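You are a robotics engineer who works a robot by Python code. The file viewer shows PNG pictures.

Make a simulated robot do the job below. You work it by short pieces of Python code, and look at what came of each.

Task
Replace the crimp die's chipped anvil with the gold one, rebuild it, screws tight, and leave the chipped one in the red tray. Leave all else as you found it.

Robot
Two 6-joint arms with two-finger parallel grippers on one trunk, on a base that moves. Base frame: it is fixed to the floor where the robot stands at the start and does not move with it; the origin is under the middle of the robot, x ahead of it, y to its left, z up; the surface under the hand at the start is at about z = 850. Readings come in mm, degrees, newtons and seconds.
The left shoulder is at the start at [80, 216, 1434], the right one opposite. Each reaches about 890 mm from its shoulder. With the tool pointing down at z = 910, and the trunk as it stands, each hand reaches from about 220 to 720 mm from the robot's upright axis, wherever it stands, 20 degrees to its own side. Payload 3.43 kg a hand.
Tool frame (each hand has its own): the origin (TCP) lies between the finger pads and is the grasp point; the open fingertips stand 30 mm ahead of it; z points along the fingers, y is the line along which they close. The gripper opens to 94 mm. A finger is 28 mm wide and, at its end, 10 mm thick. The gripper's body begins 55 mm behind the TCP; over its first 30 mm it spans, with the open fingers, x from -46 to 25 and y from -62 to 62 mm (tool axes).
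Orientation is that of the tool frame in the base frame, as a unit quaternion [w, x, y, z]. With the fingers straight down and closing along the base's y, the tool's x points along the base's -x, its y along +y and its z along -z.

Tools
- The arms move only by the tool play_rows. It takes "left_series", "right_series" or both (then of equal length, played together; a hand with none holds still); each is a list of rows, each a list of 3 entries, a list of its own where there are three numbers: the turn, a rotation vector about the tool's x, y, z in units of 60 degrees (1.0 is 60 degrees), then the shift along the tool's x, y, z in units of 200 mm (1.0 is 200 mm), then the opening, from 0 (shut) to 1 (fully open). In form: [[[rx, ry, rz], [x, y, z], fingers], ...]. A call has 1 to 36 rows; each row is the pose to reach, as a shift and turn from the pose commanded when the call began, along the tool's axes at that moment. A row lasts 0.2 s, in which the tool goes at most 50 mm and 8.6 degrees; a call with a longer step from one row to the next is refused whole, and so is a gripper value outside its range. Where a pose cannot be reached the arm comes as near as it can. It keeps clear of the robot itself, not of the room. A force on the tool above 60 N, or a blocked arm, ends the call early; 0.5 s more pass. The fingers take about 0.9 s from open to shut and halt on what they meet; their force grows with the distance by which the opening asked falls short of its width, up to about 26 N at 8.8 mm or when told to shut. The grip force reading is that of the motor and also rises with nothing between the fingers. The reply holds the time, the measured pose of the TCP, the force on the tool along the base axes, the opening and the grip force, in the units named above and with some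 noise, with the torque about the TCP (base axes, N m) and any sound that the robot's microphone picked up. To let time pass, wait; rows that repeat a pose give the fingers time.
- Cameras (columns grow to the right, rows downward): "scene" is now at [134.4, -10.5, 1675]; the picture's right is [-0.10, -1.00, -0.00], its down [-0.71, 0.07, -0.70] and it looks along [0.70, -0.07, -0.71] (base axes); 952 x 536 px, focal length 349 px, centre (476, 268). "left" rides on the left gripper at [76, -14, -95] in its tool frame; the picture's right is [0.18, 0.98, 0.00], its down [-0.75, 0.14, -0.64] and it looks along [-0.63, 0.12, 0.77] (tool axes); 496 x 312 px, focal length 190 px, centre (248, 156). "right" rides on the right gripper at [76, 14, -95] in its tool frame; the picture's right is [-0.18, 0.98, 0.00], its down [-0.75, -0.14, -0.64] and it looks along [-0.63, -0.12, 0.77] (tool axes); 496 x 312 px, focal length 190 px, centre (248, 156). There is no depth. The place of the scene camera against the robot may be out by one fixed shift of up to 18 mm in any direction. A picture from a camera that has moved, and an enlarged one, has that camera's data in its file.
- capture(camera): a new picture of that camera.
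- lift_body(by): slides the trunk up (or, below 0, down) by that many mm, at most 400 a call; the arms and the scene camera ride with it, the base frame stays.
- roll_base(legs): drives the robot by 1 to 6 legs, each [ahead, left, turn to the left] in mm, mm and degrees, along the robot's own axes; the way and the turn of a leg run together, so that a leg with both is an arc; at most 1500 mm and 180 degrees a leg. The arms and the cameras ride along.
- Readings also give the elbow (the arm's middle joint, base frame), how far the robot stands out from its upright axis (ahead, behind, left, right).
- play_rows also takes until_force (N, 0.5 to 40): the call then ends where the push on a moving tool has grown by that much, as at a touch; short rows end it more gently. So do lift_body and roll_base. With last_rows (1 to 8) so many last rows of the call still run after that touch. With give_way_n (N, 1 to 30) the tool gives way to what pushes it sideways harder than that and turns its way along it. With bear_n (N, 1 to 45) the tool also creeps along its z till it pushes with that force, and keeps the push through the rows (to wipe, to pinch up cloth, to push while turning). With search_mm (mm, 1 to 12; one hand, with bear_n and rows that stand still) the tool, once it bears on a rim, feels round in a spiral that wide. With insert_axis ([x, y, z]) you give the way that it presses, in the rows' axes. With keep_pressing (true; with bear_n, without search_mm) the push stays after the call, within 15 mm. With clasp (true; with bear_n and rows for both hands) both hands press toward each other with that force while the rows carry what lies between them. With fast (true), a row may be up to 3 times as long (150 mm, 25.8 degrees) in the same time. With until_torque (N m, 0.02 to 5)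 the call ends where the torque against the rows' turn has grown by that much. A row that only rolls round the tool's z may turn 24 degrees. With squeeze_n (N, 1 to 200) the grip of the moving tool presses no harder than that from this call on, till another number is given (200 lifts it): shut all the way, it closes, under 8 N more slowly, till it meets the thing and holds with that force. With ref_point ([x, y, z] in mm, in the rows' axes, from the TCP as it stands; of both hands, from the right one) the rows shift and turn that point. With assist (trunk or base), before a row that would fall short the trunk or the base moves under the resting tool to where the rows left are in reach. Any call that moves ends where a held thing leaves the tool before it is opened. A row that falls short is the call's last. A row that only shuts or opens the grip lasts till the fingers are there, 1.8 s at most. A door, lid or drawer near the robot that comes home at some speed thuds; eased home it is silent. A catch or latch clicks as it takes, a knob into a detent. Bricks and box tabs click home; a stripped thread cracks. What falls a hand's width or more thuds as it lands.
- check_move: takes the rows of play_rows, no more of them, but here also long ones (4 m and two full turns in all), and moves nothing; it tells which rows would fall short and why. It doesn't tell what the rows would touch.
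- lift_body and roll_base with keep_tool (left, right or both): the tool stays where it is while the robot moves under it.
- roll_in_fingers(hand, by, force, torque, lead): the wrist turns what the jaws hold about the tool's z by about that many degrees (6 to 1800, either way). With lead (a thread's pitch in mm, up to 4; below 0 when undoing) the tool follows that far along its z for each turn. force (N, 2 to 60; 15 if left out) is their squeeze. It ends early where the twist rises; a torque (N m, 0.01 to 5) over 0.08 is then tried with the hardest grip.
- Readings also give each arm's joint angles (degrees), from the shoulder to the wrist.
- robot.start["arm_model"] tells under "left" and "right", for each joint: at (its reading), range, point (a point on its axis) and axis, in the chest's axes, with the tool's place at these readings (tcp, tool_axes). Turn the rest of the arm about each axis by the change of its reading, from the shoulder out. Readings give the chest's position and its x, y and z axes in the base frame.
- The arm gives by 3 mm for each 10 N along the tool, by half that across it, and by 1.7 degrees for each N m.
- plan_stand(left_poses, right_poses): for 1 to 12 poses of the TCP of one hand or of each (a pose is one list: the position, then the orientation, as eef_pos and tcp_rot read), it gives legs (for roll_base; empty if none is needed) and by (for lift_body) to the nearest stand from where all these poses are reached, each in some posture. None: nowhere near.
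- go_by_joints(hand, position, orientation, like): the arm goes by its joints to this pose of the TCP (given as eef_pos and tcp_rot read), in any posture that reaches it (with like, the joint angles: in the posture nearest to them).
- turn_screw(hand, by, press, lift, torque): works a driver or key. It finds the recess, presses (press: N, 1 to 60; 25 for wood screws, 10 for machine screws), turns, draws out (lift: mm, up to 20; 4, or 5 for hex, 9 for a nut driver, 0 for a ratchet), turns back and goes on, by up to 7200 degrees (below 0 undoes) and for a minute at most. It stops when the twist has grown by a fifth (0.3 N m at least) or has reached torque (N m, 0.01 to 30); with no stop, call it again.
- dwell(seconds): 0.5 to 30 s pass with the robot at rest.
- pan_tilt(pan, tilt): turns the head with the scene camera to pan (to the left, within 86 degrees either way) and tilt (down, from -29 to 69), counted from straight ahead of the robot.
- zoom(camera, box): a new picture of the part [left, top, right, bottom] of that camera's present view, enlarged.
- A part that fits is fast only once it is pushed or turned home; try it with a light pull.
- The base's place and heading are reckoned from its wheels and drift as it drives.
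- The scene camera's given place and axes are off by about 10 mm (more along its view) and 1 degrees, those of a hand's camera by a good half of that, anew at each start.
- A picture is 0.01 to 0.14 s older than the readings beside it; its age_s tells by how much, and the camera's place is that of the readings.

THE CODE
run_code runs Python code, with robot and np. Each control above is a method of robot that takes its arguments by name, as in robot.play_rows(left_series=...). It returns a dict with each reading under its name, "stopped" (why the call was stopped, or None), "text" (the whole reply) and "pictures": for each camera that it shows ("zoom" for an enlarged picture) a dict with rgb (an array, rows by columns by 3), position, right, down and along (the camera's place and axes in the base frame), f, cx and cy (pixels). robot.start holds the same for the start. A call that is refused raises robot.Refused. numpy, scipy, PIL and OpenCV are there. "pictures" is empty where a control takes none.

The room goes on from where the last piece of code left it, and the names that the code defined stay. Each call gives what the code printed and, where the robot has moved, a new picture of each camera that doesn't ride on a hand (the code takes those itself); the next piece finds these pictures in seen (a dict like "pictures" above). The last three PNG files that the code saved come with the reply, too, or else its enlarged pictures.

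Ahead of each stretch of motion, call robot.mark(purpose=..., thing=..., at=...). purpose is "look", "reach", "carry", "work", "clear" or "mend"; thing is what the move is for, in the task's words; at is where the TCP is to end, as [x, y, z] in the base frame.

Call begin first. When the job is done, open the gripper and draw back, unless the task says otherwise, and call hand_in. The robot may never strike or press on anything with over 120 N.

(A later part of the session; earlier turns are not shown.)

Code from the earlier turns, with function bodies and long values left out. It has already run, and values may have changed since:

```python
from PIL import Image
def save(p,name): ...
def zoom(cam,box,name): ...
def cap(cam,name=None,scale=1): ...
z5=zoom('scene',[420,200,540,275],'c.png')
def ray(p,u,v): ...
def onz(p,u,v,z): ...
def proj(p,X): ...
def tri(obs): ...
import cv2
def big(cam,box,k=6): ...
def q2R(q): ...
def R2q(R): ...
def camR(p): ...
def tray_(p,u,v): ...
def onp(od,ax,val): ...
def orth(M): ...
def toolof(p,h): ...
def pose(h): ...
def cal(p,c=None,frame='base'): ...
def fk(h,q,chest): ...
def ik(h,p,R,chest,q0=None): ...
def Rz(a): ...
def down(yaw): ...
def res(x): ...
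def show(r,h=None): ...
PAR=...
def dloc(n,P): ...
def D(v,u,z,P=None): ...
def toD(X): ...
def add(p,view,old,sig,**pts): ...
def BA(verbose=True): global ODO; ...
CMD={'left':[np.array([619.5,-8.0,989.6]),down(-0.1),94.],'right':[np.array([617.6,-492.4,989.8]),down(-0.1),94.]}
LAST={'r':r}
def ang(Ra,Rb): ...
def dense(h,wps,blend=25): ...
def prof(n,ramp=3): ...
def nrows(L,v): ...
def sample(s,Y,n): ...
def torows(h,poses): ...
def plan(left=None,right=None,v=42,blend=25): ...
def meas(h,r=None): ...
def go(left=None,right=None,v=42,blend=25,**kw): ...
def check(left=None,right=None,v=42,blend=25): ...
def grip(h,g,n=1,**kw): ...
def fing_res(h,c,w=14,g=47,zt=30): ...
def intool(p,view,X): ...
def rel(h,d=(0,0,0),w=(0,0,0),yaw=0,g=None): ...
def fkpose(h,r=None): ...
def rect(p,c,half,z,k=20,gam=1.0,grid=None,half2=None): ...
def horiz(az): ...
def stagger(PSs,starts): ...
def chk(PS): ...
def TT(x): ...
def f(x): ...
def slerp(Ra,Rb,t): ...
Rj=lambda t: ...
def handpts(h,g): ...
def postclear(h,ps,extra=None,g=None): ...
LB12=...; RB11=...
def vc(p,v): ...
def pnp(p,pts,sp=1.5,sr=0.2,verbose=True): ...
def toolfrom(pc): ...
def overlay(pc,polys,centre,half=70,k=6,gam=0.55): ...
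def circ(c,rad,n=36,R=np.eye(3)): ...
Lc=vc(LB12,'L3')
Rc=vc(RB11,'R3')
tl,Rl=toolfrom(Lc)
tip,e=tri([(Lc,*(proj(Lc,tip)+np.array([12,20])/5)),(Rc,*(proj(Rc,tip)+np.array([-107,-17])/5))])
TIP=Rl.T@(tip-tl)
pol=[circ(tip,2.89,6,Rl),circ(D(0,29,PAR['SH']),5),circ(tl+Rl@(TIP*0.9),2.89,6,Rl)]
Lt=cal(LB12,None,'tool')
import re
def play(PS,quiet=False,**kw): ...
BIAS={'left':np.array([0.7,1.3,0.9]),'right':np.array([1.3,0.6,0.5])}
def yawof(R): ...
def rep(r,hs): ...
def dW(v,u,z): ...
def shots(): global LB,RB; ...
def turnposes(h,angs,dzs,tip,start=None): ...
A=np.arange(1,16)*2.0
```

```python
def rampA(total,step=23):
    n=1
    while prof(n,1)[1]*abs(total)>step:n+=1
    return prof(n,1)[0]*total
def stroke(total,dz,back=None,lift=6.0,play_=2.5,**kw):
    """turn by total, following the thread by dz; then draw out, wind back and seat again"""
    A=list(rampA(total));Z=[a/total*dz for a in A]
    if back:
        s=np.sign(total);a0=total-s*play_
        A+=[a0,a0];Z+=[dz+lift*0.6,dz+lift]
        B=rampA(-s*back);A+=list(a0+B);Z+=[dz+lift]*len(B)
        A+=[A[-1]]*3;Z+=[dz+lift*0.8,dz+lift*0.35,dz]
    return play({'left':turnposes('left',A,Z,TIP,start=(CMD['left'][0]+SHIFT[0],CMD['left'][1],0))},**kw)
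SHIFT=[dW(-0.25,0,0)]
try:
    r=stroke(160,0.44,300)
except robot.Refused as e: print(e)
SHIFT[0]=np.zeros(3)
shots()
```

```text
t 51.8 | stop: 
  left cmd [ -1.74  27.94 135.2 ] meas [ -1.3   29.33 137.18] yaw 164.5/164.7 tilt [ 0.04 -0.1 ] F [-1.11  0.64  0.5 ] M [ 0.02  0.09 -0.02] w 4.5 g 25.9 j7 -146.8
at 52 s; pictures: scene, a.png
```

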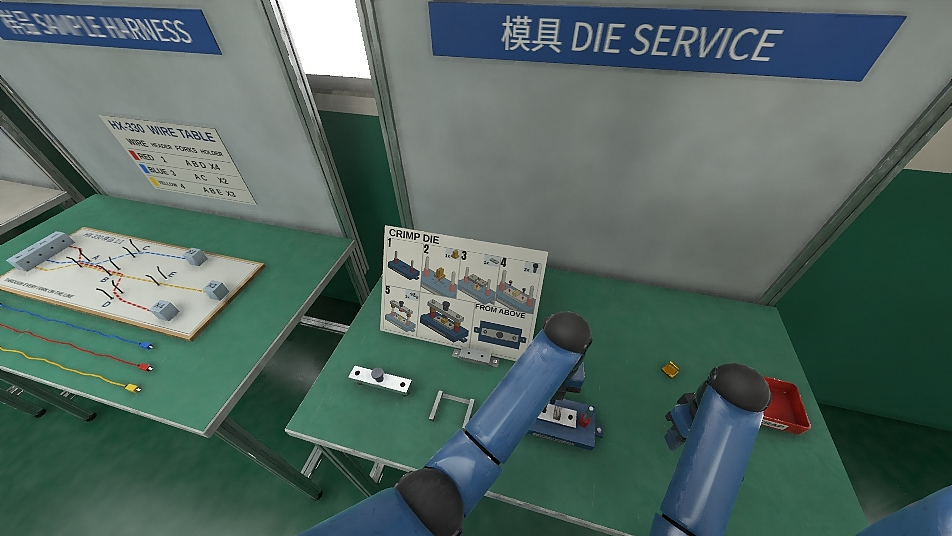

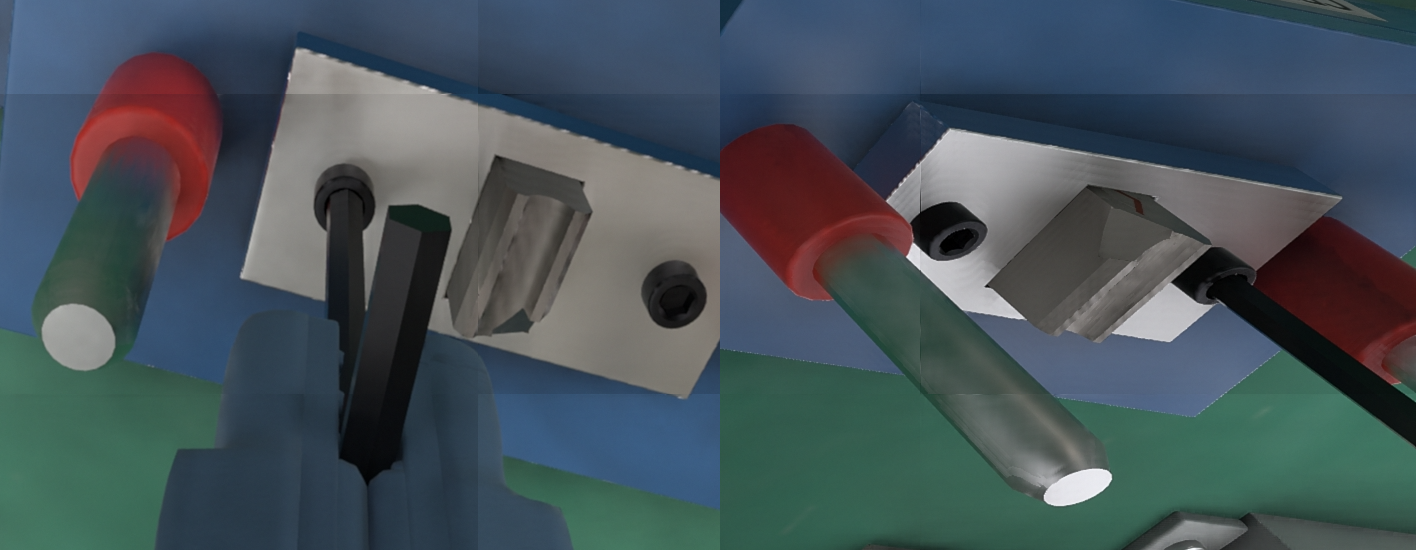

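```python
RREF=(RB11,dict(post_R=(355,683),cl_frt=(227,327),cl_flt=(619,395),cl_blt=(446,539),base_frt=(74,124),base_blt=(473,614)))
def track(ref,p,pts,w=14,s=25):
    out={};A=cv2.cvtColor(ref['rgb'],cv2.COLOR_RGB2GRAY);B=cv2.cvtColor(p['rgb'],cv2.COLOR_RGB2GRAY)
    for n,(u,v) in pts.items():
        ww=30 if str(n).startswith('post') else w
        u0,v0=int(u),int(v);T=A[v0-ww:v0+ww,u0-ww:u0+ww];S=B[v0-ww-s:v0+ww+s,u0-ww-s:u0+ww+s]
        m=cv2.matchTemplate(S,T,cv2.TM_CCOEFF_NORMED);_,mx,_,(x,y)=cv2.minMaxLoc(m)
        if mx>0.85 and 0<x<2*s and 0<y<2*s:
            fx=(m[y,x-1]-m[y,x+1])/(2*(m[y,x-1]-2*mx+m[y,x+1]));fy=(m[y-1,x]-m[y+1,x])/(2*(m[y-1,x]-2*mx+m[y+1,x]))
            out[n]=(u+x+fx-s,v+y+fy-s)
    return out
def headview(u,zs,name='b.png'):
    Rc=pnp(RB,track(RREF[0],RB,RREF[1]),verbose=False)
    Image.fromarray(overlay(Rc,[circ(D(0,u,z),5) for z in zs],D(0,u,zs[0]-3),75,5)).save(name); return Rc
TURNED=190
for i in range(3):
    SHIFT[0]=dW(-0.35,0.1,0) if i==0 else np.zeros(3)
    r=stroke(302.5,0.83,300); TURNED+=300
    if r['stopped'] or r['left_contact_force'][2]>8: break
shots();Rc=headview(29,[39.8+TURNED/360])
```

```text
t 59.1 | stop: 
  left cmd [ -2.09  28.04 136.03] meas [ -1.29  29.62 138.1 ] yaw 164.5/164.5 tilt [ 0.29 -0.2 ] F [0.82 0.64 2.9 ] M [ 0.06 -0.07  0.02] w 4.5 g 25.7 j7 -146.9
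t 66.5 | stop: 
  left cmd [ -2.09  28.04 136.86] meas [ -0.51  27.58 138.7 ] yaw 164.5/164.6 tilt [-0.13  0.13] F [-0.23 -0.52  2.4 ] M [0.07 0.08 0.01] w 4.5 g 25.3 j7 -146.8
t 73.7 | stop: 
  left cmd [ -2.09  28.04 137.69] meas [ -0.82  28.41 143.61] yaw 164.5/164.6 tilt [ 0.18 -0.34] F [-0.78  0.34 10.3 ] M [-0.01  0.06  0.02] w 4.5 g 25.4 j7 -146.8
at 74 s; pictures: scene, a.png, b.png
```

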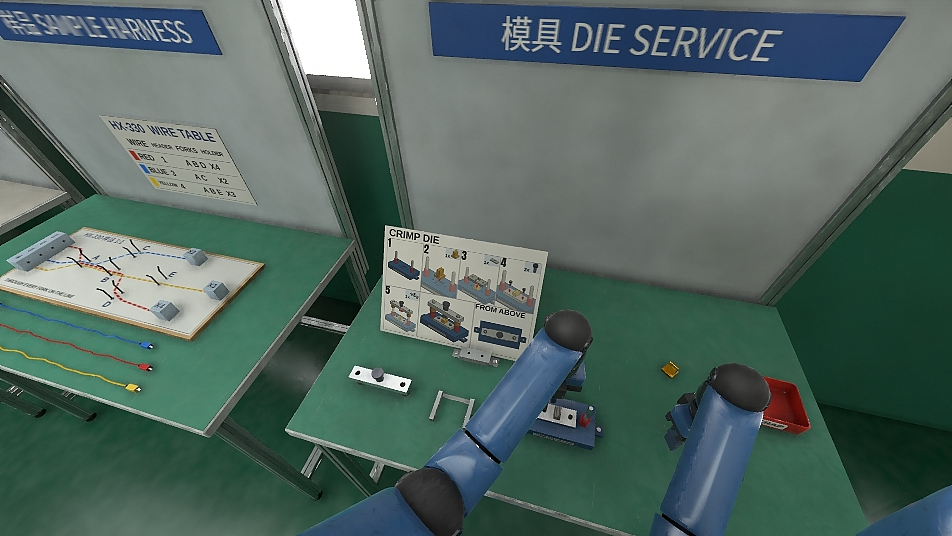

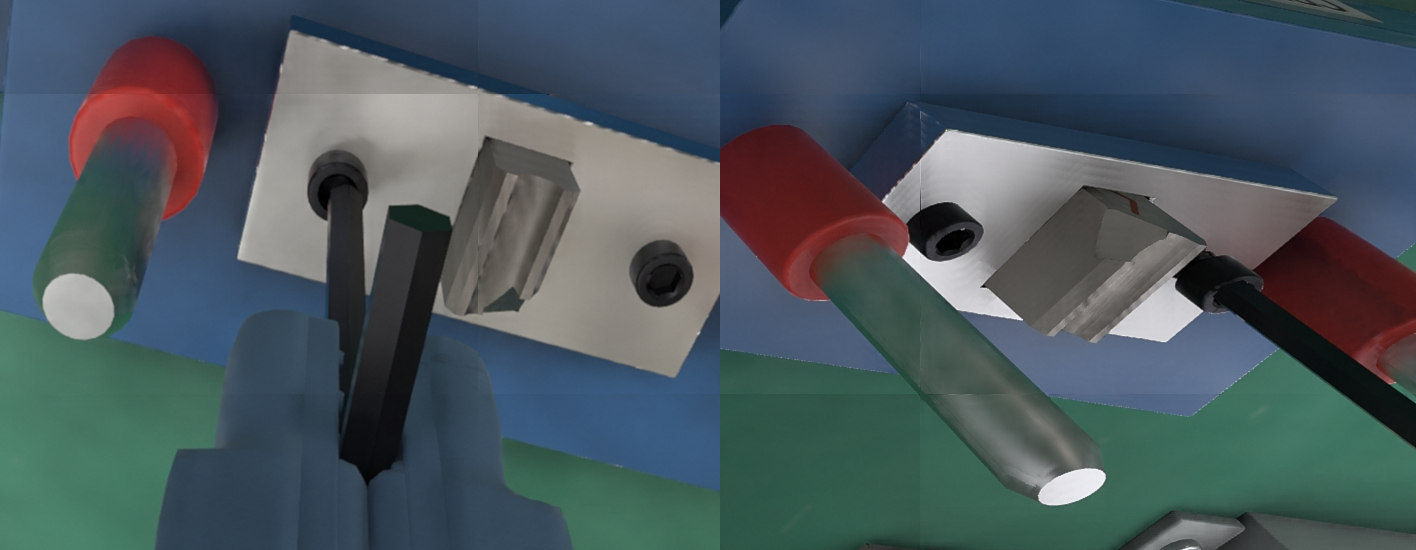

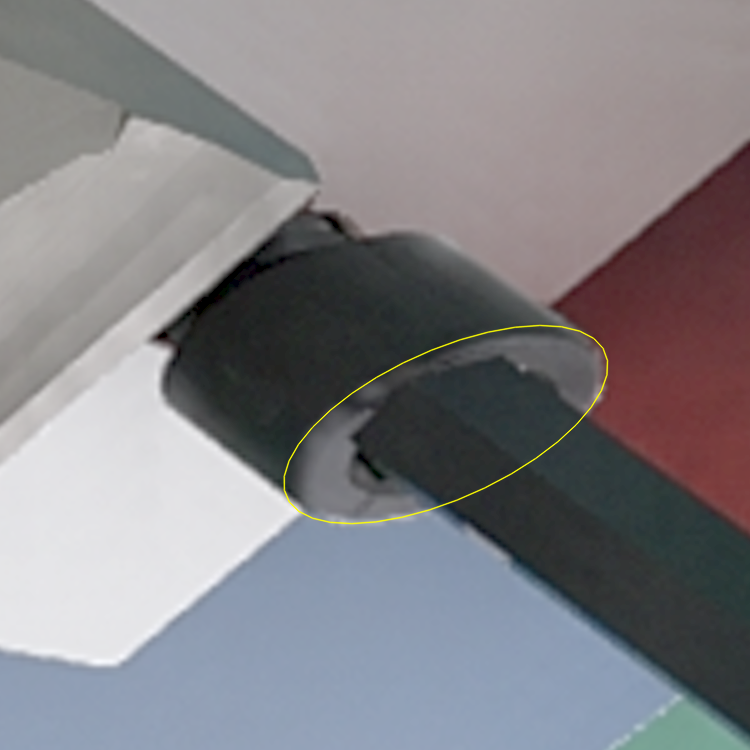

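```python
LPTS=dict(post_L=(78,506),cl_blt=(292,230),cl_flt=(238,459),cl_frt=(674,577),scr_R=(664,479))
Lc=pnp(LB,LPTS); Rc=pnp(RB,track(RREF[0],RB,RREF[1])); tl,Rl=toolfrom(Lc); tip=tl+Rl@TIP; print(toD(tip),toD(tl))
print(r['text'])
pol=[circ(tip,2.89,6,Rl),circ(D(0,29,42.8),5)]
Image.fromarray(np.hstack([overlay(p,pol,tip,55,5) for p in (Lc,Rc)])).save('a.png')
```

```text
pnp [-1.46  0.19  0.93 -0.06 -0.11  0.1 ] maxres 1.3
pnp [-1.48 -1.13  0.7  -0.1   0.07 -0.05] maxres 1.3
[-0.62 27.63 43.16] [ -1.76  28.27 143.38]
time_s: 73.7
left_eef_pos: [596.2, -201.4, 993.2]
left_tcp_rot: [0.003, 0.991, -0.134, 0.001]
left_contact_force: [-0.6, 0.6, 10.3]
left_moment: [0.01, 0.06, 0.02]
left_grip_width: 4.5
left_gripper_force: 25.4
left_joint angles: [-48.4, 31.7, 0.0, 74.5, 0.2, -105.9, -146.8]
left_elbow: [386.4, 35.1, 1145.7]
right_eef_pos: [490.7, -441.0, 957.2]
right_tcp_rot: [-0.002, 0.0, 1.0, -0.001]
right_contact_force: [-0.4, -0.1, 0.4]
right_moment: [0.04, 0.03, 0.03]
right_grip_width: 24.0
right_gripper_force: 0.1
right_joint angles: [40.0, -2.1, 0.0, 115.3, -0.2, -113.3, -40.3]
right_elbow: [257.9, -244.3, 1069.7]
left joints allow a turn about the tool's z of: [20.0, -310.0]
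trunk travel left (down, up): [-765.0, 75.0]
robot x, y, heading: [162.4, -10.0, -0.5]
stands out: [539.0, 352.0, 319.0, 482.0]
chest position: [159.6, -12.2, 1432.9]
chest axes: [[1.0, -0.003, 0.0007], [0.003, 1.0, -0.0002], [-0.0007, 0.0002, 1.0]]
head pan, tilt: [-5.6, 45.2]
at 74 s; pictures: a.png
```

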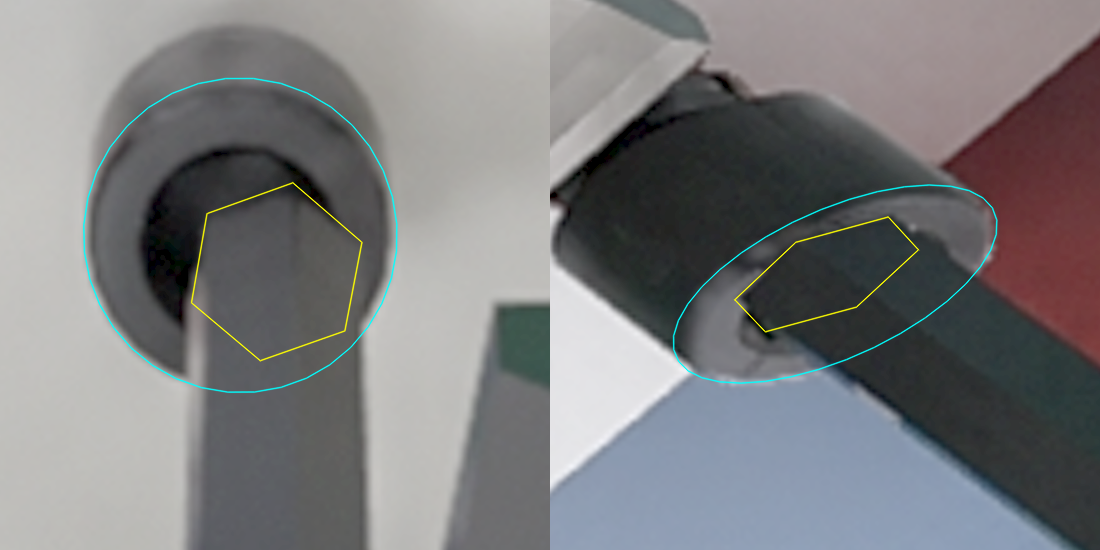

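```python
REFS=[(Lc,list(LPTS)),(Rc,list(RREF[1]))]
def locate(p,verbose=False,skip=()):
    pc=cal(p)
    ref,names=min([x for x in REFS if x[0]['cam']==p['cam']],key=lambda x:np.linalg.norm(x[0]['position']-pc['position']))
    H,W=p['rgb'].shape[:2]
    for it,S in enumerate((4,1.5)):
        pts={}
        for n in names:
            if n in skip: continue
            l=dloc(n,PAR);k=10;hw=5 if n[:3] in ('pos','scr','hol','thr','bol') else 2.5
            uv=proj(pc,D(*l))
            if not(15<uv[0]<W-15 and 15<uv[1]<H-15): continue
            T=cv2.cvtColor(rect(ref,l,hw,l[2],k),cv2.COLOR_RGB2GRAY);I=cv2.cvtColor(rect(pc,l,hw+S,l[2],k),cv2.COLOR_RGB2GRAY)
            m=cv2.matchTemplate(I,T,cv2.TM_CCOEFF_NORMED);_,mx,_,(x,y)=cv2.minMaxLoc(m);s=int(S*k)
            if mx>0.88 and 0<x<2*s and 0<y<2*s: pts[n]=proj(pc,D(l[0]-(y-s)/k,l[1]-(x-s)/k,l[2]))
        if len(pts)<3: raise RuntimeError('lost %s'%list(pts))
        pc=pnp(p,pts,verbose=verbose and it==1)
    pc['found']=list(pts); return pc
def tipnow(skip=()):
    global LB,Lc
    LB=big('left',[170,20,330,170],6);Lc=locate(LB,skip=skip);tl,Rl=toolfrom(Lc); return toD(tl+Rl@TIP)
def cycle(u,top,total=302.5,back=300,hover=1.8,press=1.0,play_=2.5,lim=2.5,skip=(),v=0,follow=1,**kw):
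    """from hovering: centre by camera, seat, turn, draw out, wind back to hovering"""
    t=tipnow(skip); e=np.array([v-t[0],u-t[1],0]); print('tip',t,'top %.2f'%top)
    assert np.linalg.norm(e)<lim
    zs=top-3.6-press-t[2]; s=np.sign(total); dz=(total-s*play_)/360*follow
    A=[0,0,0];Z=[min(0,top+1.0-t[2]),top-1.2-t[2],zs]
    B=rampA(total);A+=list(B);Z+=list(zs+B/total*dz)
    if back is not None:
        zh=top+dz+hover-t[2];a0=total-s*play_
        A+=[a0,a0];Z+=[zs+dz+3.5,zh+0.5]
        if back: B=rampA(-s*back);A+=list(a0+B);Z+=list(np.linspace(zh+0.5,zh,len(B)))
    r=play({'left':turnposes('left',A,Z,TIP,start=(CMD['left'][0]+dW(*e),CMD['left'][1],0))},**kw)
    return r,top+dz
robot.mark(purpose='mend',thing='left screw',at=D(0,29,145).tolist())
r=play({'left':[rel('left',w=dW(0,0,4)),rel('left',w=dW(0.4,0.9,6))]})
print(tipnow(),Lc['found'],r['chest position'])
```

```text
t 74.6 | stop: 
  left cmd [ -1.69  28.94 143.69] meas [ -1.33  30.9  145.08] yaw 164.5/164.8 tilt [ 0.06 -0.17] F [-0.88 -0.23  0.2 ] M [-0.04 -0.01  0.03] w 4.5 g 25.8 j7 -146.9
[ 0.22 29.99 44.93] ['post_L', 'cl_blt', 'cl_flt', 'cl_frt', 'scr_R'] [160.2, -11.8, 1434.1]
at 75 s; pictures: scene, 412_zoom.png, 413_zoom.png, 414_zoom.png
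```

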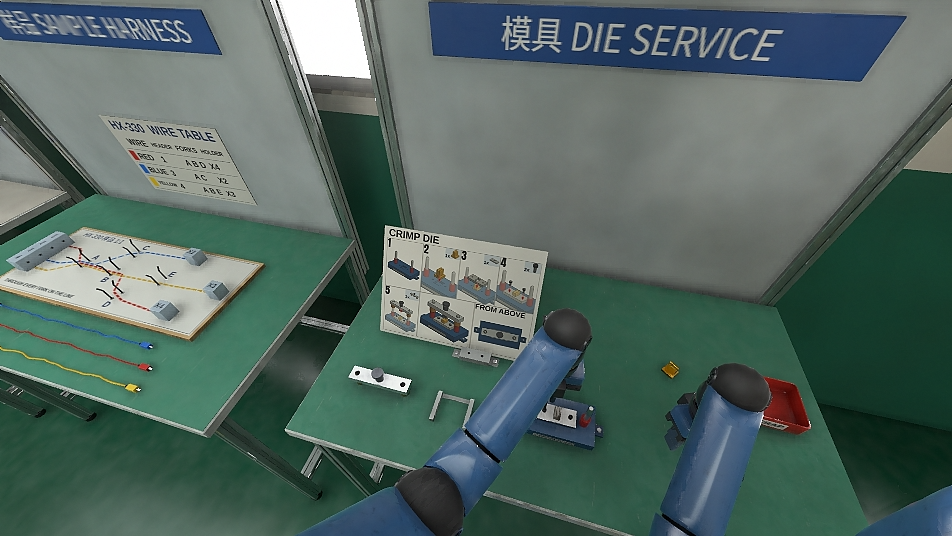

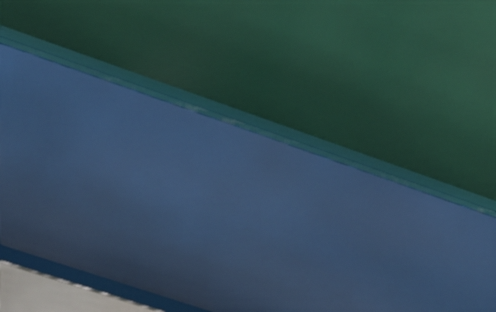

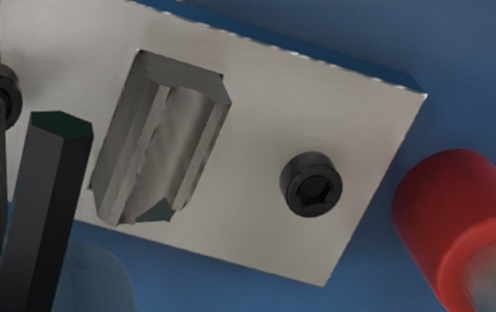

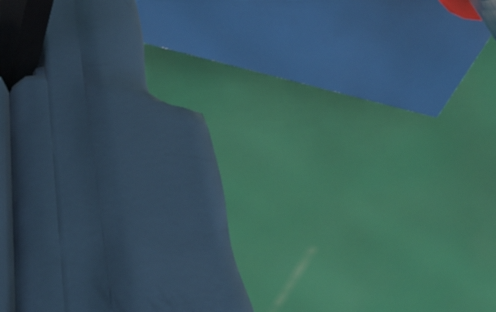

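```python
def headz(u,z0):
    """height of a screw head's top from the right camera's side view (outline match)"""
    global RB,Rc
    RB=big('right',[380,80,496,230],6);Rc=pnp(RB,track(RREF[0],RB,RREF[1]),verbose=False)
    G=cv2.GaussianBlur(np.sqrt(RB['rgb'].astype(np.float32)),(0,0),0.8); best=[]
    for z in np.arange(z0-2.5,z0+2.5,0.1):
        P=np.vstack([circ(D(0,u,z-0.4),4.95),circ(D(0,u,z-5.8),4.95)]);hull=cv2.convexHull(proj(Rc,P).astype(np.float32))[:,0]
        sc=0
        for a,b in zip(hull,np.roll(hull,-1,0)):
            L=np.linalg.norm(b-a);n=np.array([b[1]-a[1],a[0]-b[0]])/L;m=int(np.ceil(L));q=a+(b-a)*((np.arange(m)+.5)/m)[:,None]-0.5
            f=lambda q:cv2.remap(G,q[None,:,0].astype(np.float32),q[None,:,1].astype(np.float32),cv2.INTER_LINEAR)[0]
            sc+=np.linalg.norm(f(q+n)-f(q-n),axis=1).sum()*L/m
        best.append((sc,z))
    z=max(best)[1]; Image.fromarray(overlay(Rc,[circ(D(0,u,z),5)],D(0,u,z-3),75,4)).save('b.png'); return z
robot.mark(purpose='work',thing='left screw',at=D(0,29,142).tolist())
top=42.83; print(headz(29,top))
for i in range(3):
    r,top=cycle(29,top); TURNED+=300; z=headz(29,top); print('head',z,'expected',top,r['chest position'])
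    if r['stopped'] or abs(z-top)>0.45: break
save(LB,'a.png')
```

```text
43.13000000000004
tip [ 0.22 29.99 44.93] top 42.83
t 81.9 | stop: 
  left cmd [ -1.9   27.95 144.22] meas [ -0.04  29.31 143.25] yaw 164.5/164.6 tilt [ 0.4  -0.24] F [ 0.09 -0.5  -0.5 ] M [-0.04 -0.01  0.03] w 4.5 g 26.3 j7 -147.0
head 43.963333333333374 expected 43.663333333333334 [160.5, -12.0, 1434.2]
tip [ 1.08 28.94 43.71] top 43.66
t 89.3 | stop: 
  left cmd [ -2.99  28.01 146.81] meas [ -0.97  27.81 146.17] yaw 164.5/164.6 tilt [ 0.33 -0.02] F [-0.01 -0.54 -0.3 ] M [0.04 0.01 0.  ] w 4.5 g 25.7 j7 -146.7
head 43.8966666666667 expected 44.49666666666667 [160.4, -12.0, 1434.2]
at 89 s; pictures: scene, b.png, a.png
```

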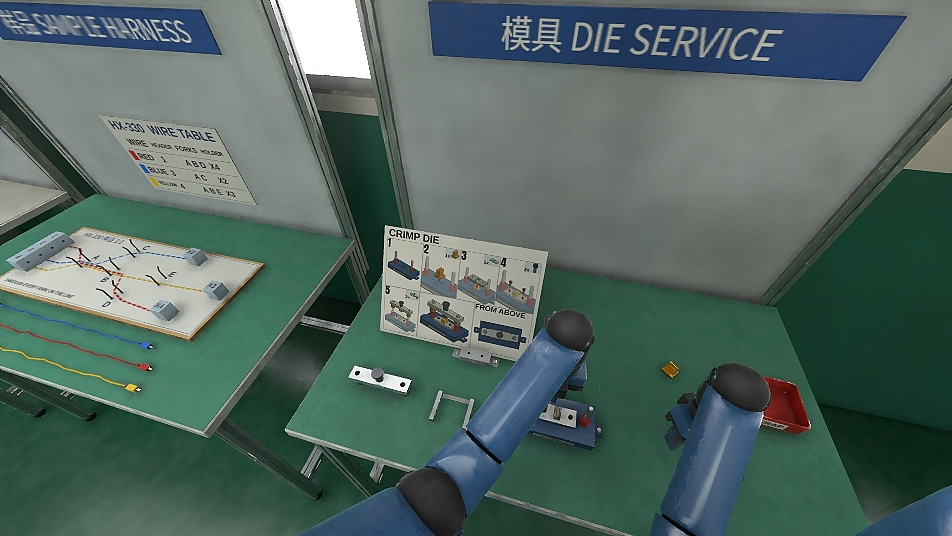

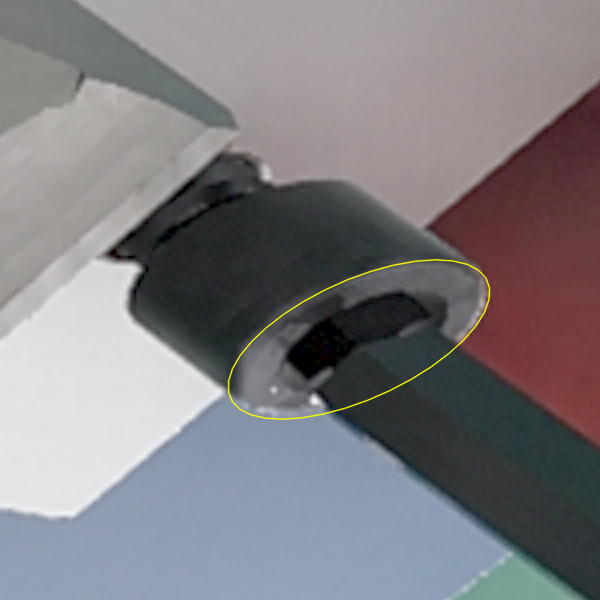

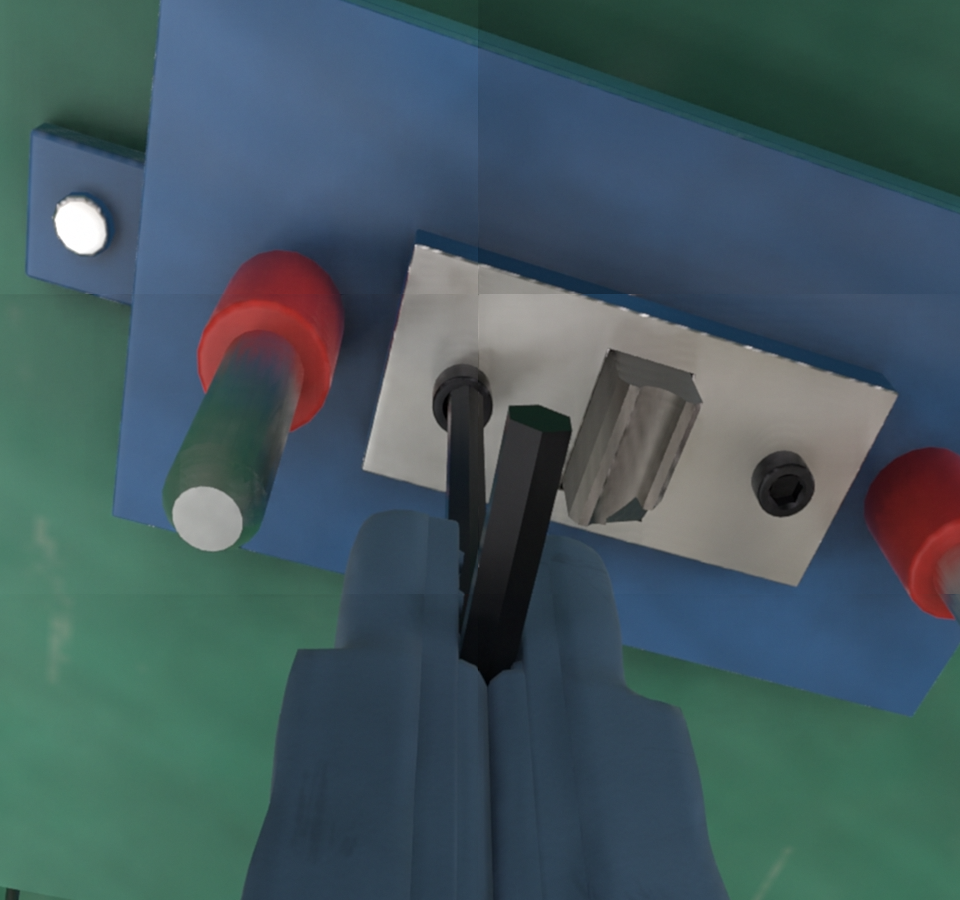

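```python
zc=zoom('scene',[516,256,540,276],'c.png')
im=np.asarray(zc['rgb']);Image.fromarray((255*(im/255.)**0.5).astype(np.uint8)).save('c.png')
print(tipnow()); tl,Rl=toolfrom(Lc); tip=tl+Rl@TIP
pol=[circ(tip,2.89,6,Rl),circ(D(0,29,43.8),5)]
Image.fromarray(np.hstack([overlay(p,pol,tip,55,5) for p in (Lc,Rc)])).save('a.png')
im=z5['rgb'][145:235,785:860];Image.fromarray((255*(im/255.)**0.5).astype(np.uint8)).resize((600,720),Image.BICUBIC).save('b.png')
```

```text
[ 0.17 27.45 46.61]
at 89 s; pictures: c.png, a.png, b.png
```

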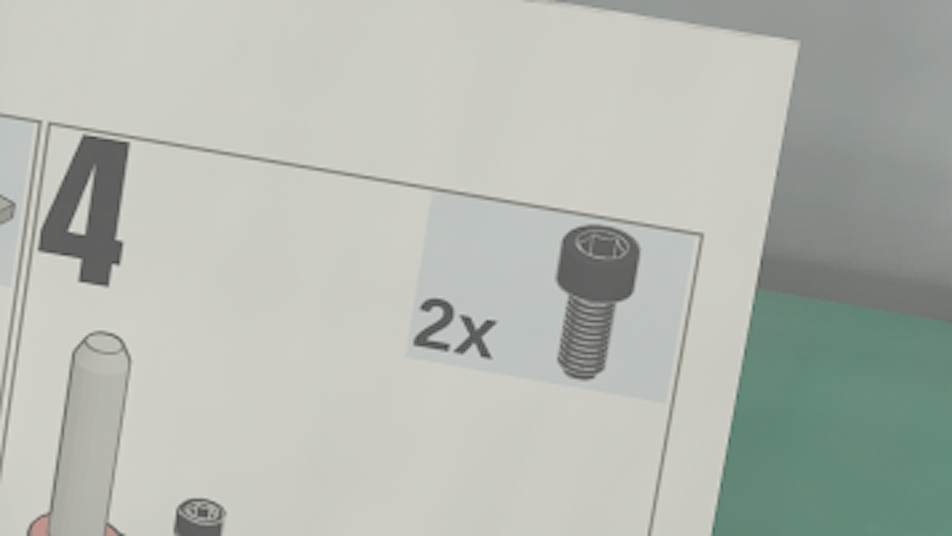

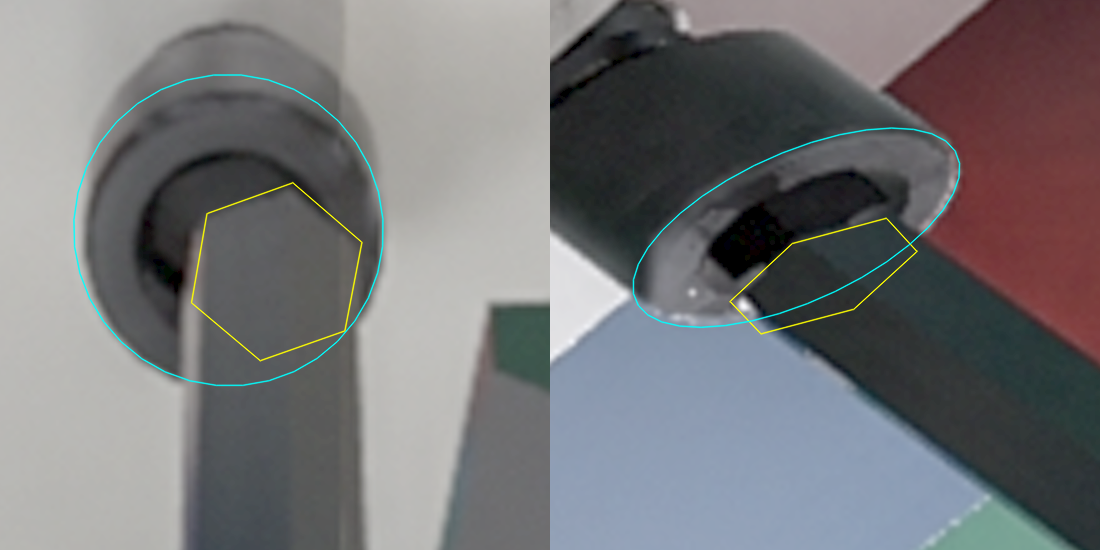

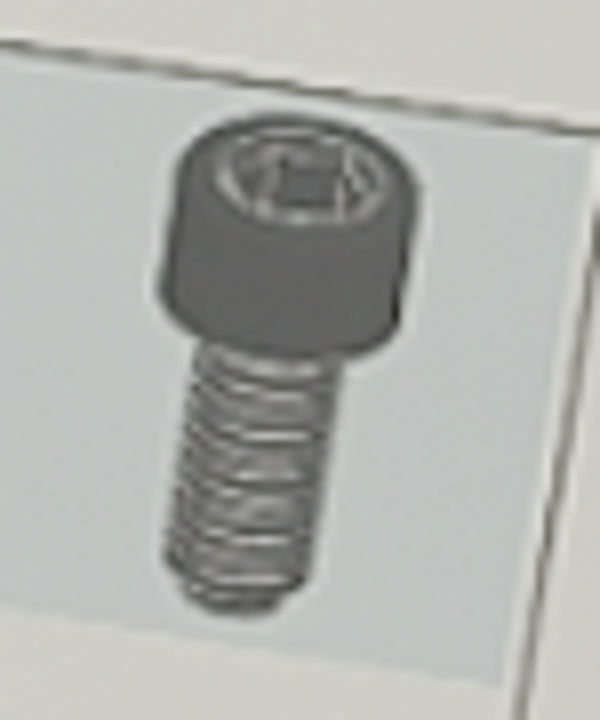

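```python
REFS.append((Lc,['post_L','cl_blt','cl_flt','cl_frt','cl_brt','bolt_L','base_flt','base_frt']))
def tipmove(t,targets,dyaw=0):
    p,R,g=CMD['left'];c=p+R@TIP;out=[]
    for i,T in enumerate(targets):
        R2=R@Rz(-dyaw*(i+1)/len(targets)); out.append((c+dW(*(np.array(T)-t))-R2@TIP,R2,0))
    return out
robot.mark(purpose='reach',thing='right screw',at=D(0,-29,136).tolist())
t=tipnow()
r=go(left=tipmove(t,[(0,24,62),(0,-24,62),(0,-29,43)],-5.7),v=22,blend=12)
t=tipnow();print(t,Lc['found']);z=headz(-29,40);print(z)
tl,Rl=toolfrom(Lc); tip=tl+Rl@TIP
def tipview(u,top):
    tl,Rl=toolfrom(Lc); tip=tl+Rl@TIP
    pol=[circ(tip,2.89,6,Rl),circ(D(0,u,top),5)]
    Image.fromarray(np.hstack([overlay(p,pol,tip,55,5) for p in (Lc,Rc)])).save('b.png')
tipview(-29,39.8);save(LB,'a.png')
chk({'left':turnposes('left',rampA(303),[0]*40,TIP)})
```

```text
t 91.0 | stop: 
  left cmd [ -3.16 -28.34 143.2 ] meas [ -1.88 -28.52 144.66] yaw 158.8/159.1 tilt [ 0.36 -0.2 ] F [-0.16  0.69  0.  ] M [-0.01 -0.04 -0.02] w 4.5 g 26.0 j7 -147.3
[ -0.87 -28.56  44.71] ['cl_blt', 'cl_flt', 'cl_brt']
40.20000000000004
15 rows: left hand would fall short: row 9, 10, 11, 12, 13, 14, 15 (row 9: joint 6 at its end (1 is at the shoulder); short by 1.0 mm and 151.0 degrees; another posture of the arm reaches the last pose; with assist the robot looks for a place from which the rows are in reach)
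at 91 s; pictures: scene, b.png, a.png
```

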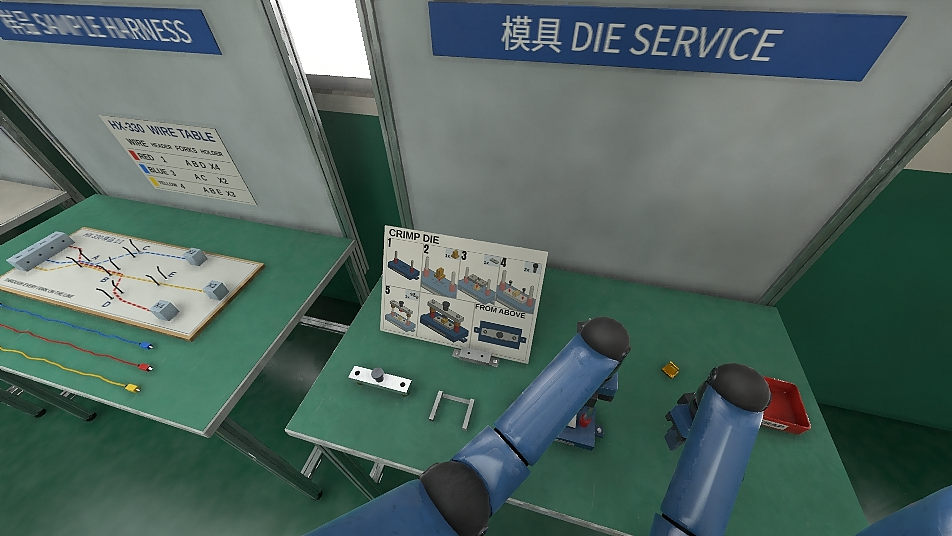

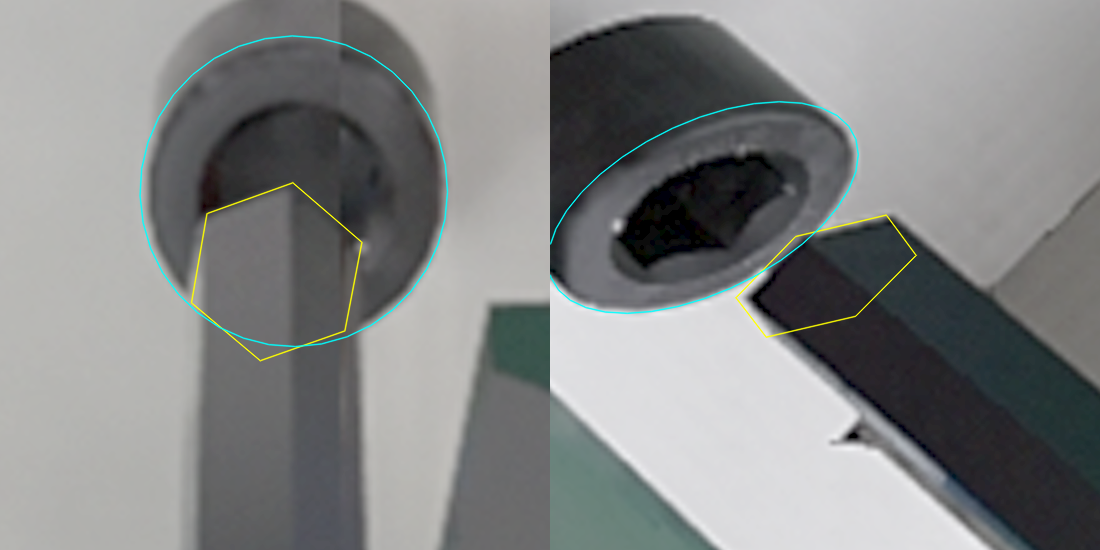

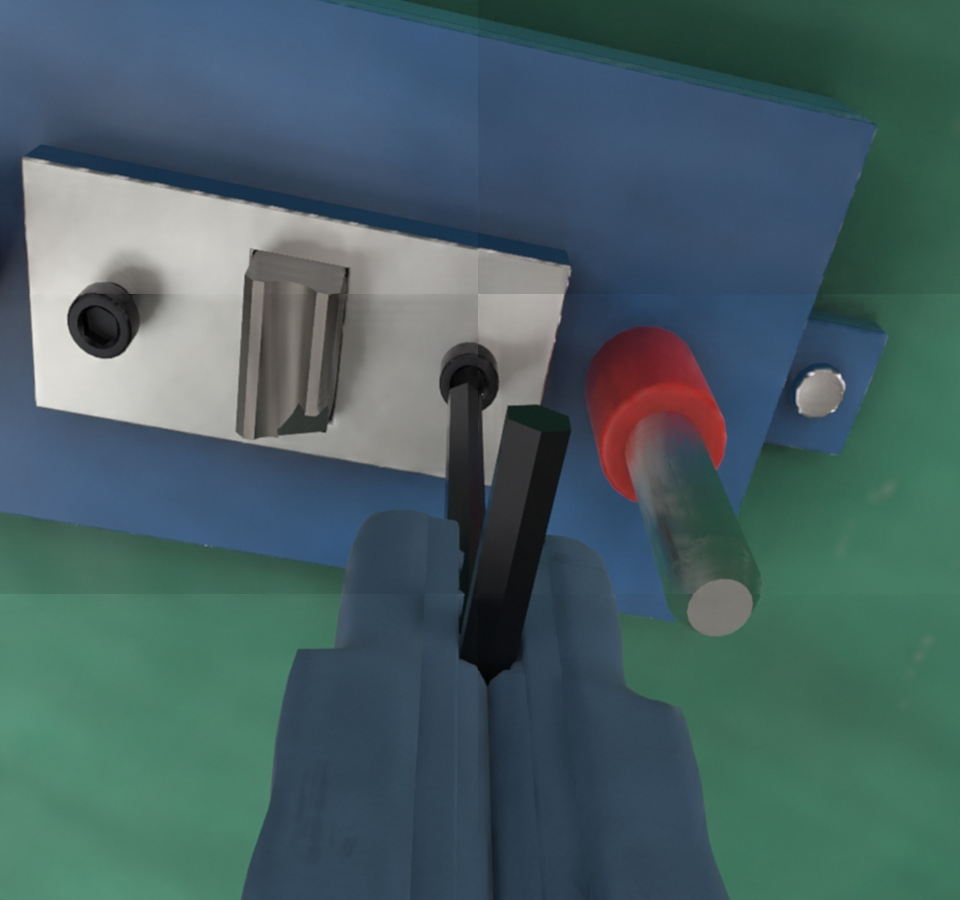

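```python
print(robot.check_move(left_series=[[[0,0,-a/60],[0,0,0.04],0] for a in rampA(303)])['text'])
LP2=dict(post_R=(720,607),cl_blt=(23,157),cl_flt=(36,405),cl_brt=(571,267),bolt_R=(820,393),base_brt=(876,125))
Lc=pnp(LB,LP2); REFS.append((Lc,list(LP2))); t=tipnow(); print(t)
r=play({'left':tipmove(t,[(0,-29,42.5),(0,-29,41)]+[(0,-29,z) for z in np.arange(39.5,32,-1.4)])},until_force=5)
print(tipnow()); SEAT_R=[CMD['left'][0].copy(),CMD['left'][1].copy()]
tipview(-29,39.8)
```

```text
every row is in reach
pnp [-0.94 -1.07  0.23 -0.19 -0.08  0.16] maxres 1.2
[ -0.96 -28.57  44.69]
t 93.1 | stop: stopped in row 8 (left hand): the force on the tool changed by as much as was asked; the commanded pose now lies on the row's line, as far a
  left cmd [ -2.2  -28.78 135.63] meas [ -1.81 -29.51 136.55] yaw 158.8/159.0 tilt [ 0.25 -0.25] F [-0.45 -0.5   1.4 ] M [0.02 0.02 0.  ] w 4.5 g 26.0 j7 -147.3
[  0.09 -29.23  36.35]
at 93 s; pictures: scene, b.png
```

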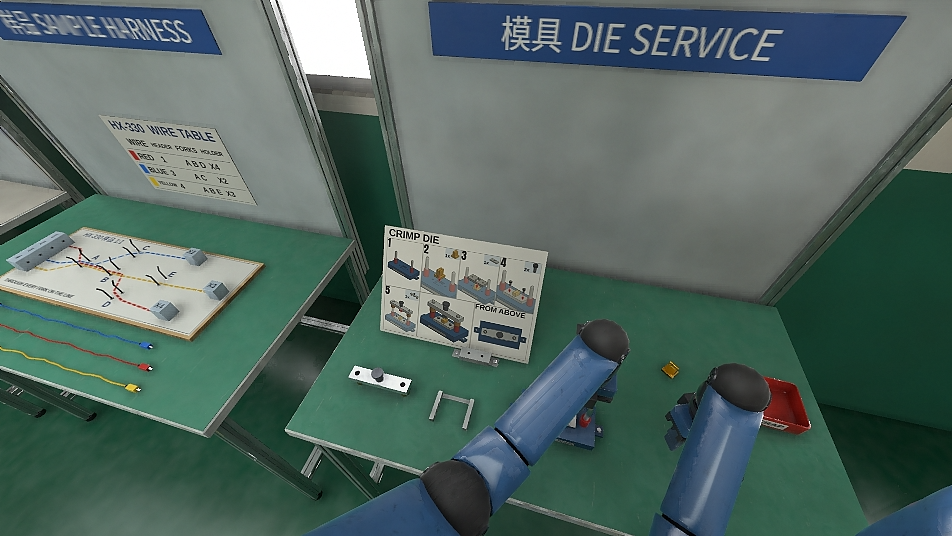

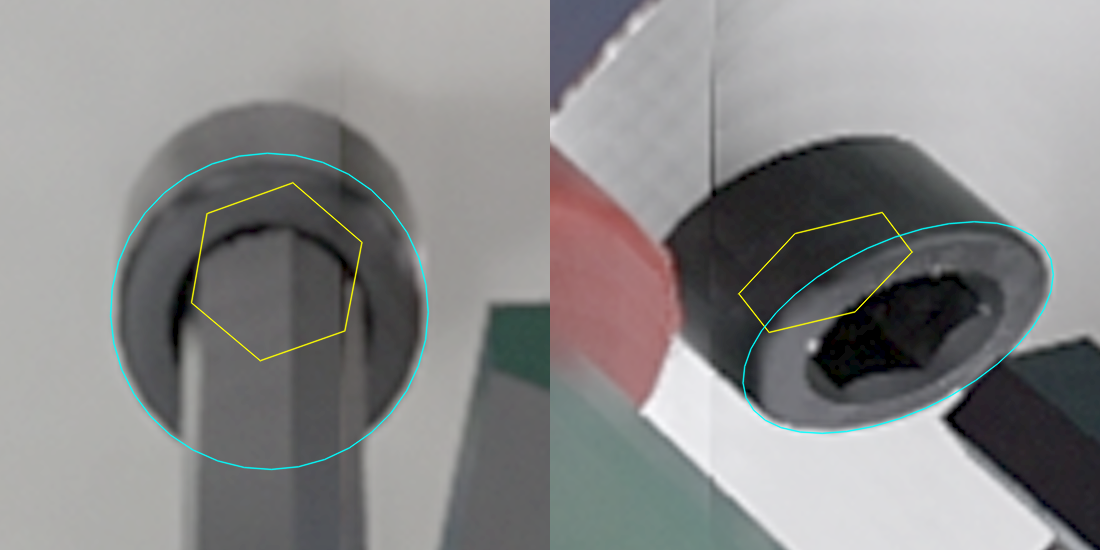

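```python
robot.mark(purpose='work',thing='right screw',at=CMD['left'][0].tolist())
Y0=yawof(CMD['left'][1])
for k in range(5):
    r=play({'left':turnposes('left',[1.5,3] if k else [2,4,6],[-0.8*(k==0)]*3,TIP)},until_torque=0.5)
    if r['stopped'] or abs(r['left_moment'][2])>0.55: break
    if k>=2 and abs(r['left_moment'][2])<0.07: break
save(LB,'a.png')
```

```text
t 94.0 | stop: 
  left cmd [ -2.2  -28.88 134.83] meas [ -1.54 -28.64 136.03] yaw 164.8/164.8 tilt [ 0.32 -0.52] F [-0.47 -0.72  2.9 ] M [-0.06  0.03  0.01] w 4.5 g 26.0 j7 -141.6
t 94.6 | stop: 
  left cmd [ -2.19 -28.94 134.83] meas [ -1.28 -28.36 136.02] yaw 167.8/167.7 tilt [ 0.33 -0.13] F [ 0.22 -0.02  2.6 ] M [ 0.02 -0.07  0.01] w 4.5 g 25.1 j7 -138.5
t 95.2 | stop: 
  left cmd [ -2.18 -28.99 134.83] meas [ -0.94 -27.98 135.54] yaw 170.8/170.8 tilt [ 0.55 -0.21] F [-0.38 -1.22  1.5 ] M [-0.09 -0.    0.  ] w 4.5 g 26.2 j7 -135.5
at 95 s; pictures: scene, a.png
```

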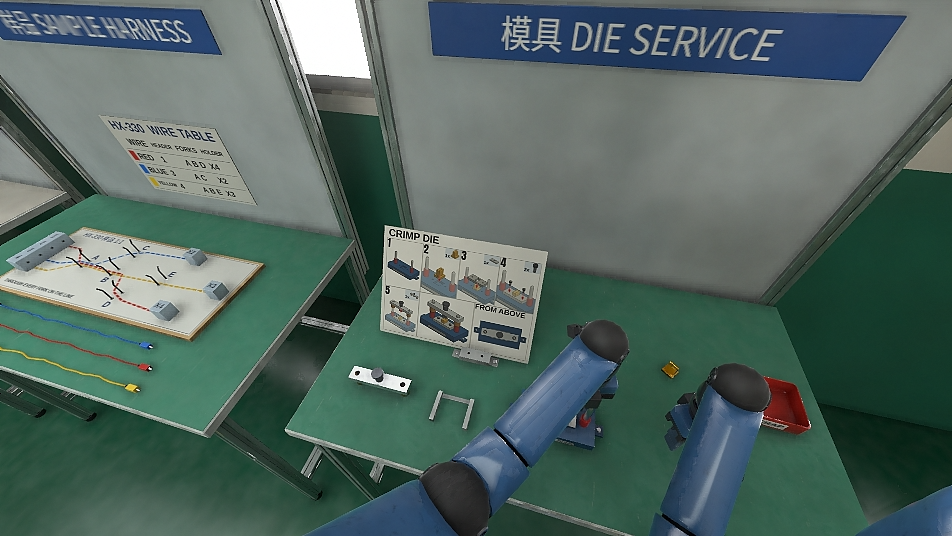

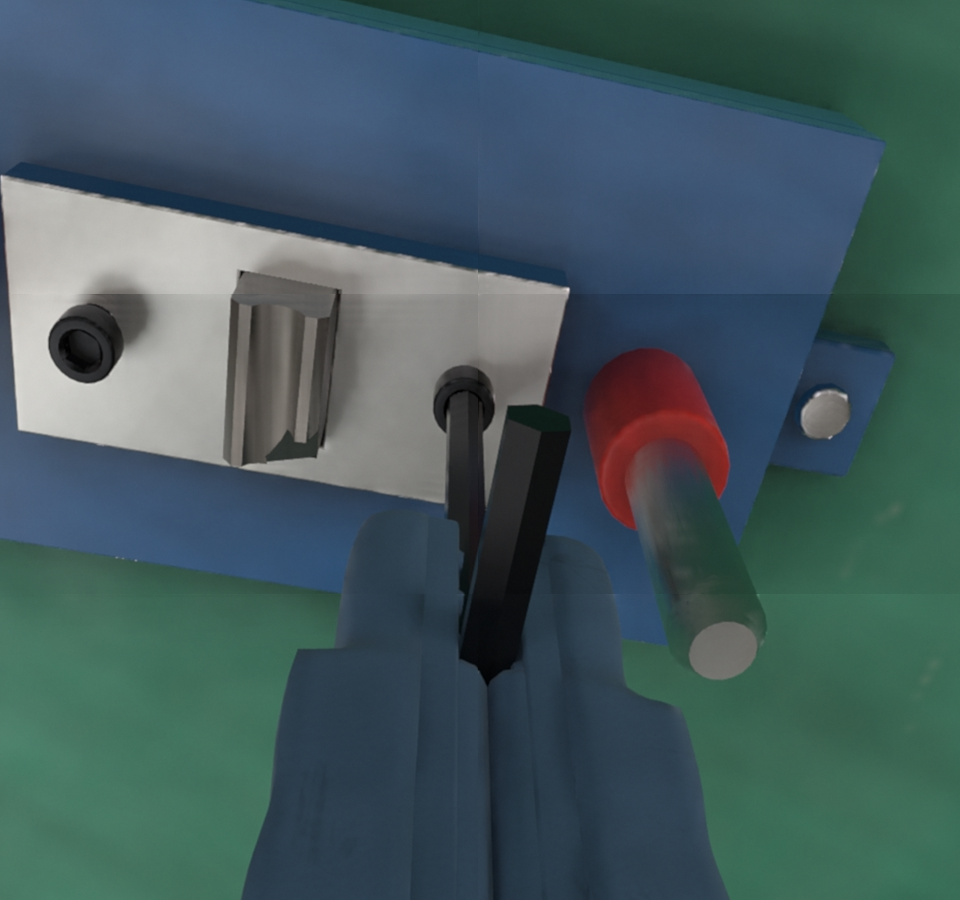

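```python
r=play({'left':turnposes('left',np.arange(1,8)*4.,[0]*7,TIP)},until_torque=0.1)
if not r['stopped']:
    def finish(total,dz,zup,back=300,play_=2.5):
        s=np.sign(total);A=list(rampA(total));Z=[a/total*dz for a in A];a0=total-s*play_
        A+=[a0,a0];Z+=[dz+3.5,zup+0.5]
        if back: B=rampA(-s*back);A+=list(a0+B);Z+=list(np.linspace(zup+0.5,zup,len(B)))
        return play({'left':turnposes('left',A,Z,TIP)})
    r=finish(262.5,0.8,0.8+7.5); top=39.8+0.83
    print(tipnow(),headz(-29,top),top)
save(LB,'a.png')
```

```text
t 97.0 | stop: 
  left cmd [ -1.95 -29.43 134.83] meas [ -0.75 -28.9  136.13] yaw -161.2/-161.0 tilt [ 0.3  -0.28] F [-0.66 -0.79  2.8 ] M [0.02 0.03 0.  ] w 4.5 g 25.7 j7 -107.3
t 103.3 | stop: 
  left cmd [ -2.2  -28.78 143.13] meas [ -0.76 -27.53 143.88] yaw 158.8/158.9 tilt [-0.09  0.19] F [-0.4   0.49 -1.  ] M [-0.02 -0.02  0.01] w 4.5 g 26.1 j7 -147.4
[ -0.66 -27.46  42.91] 40.930000000000035 40.629999999999995
at 103 s; pictures: scene, b.png, a.png
```

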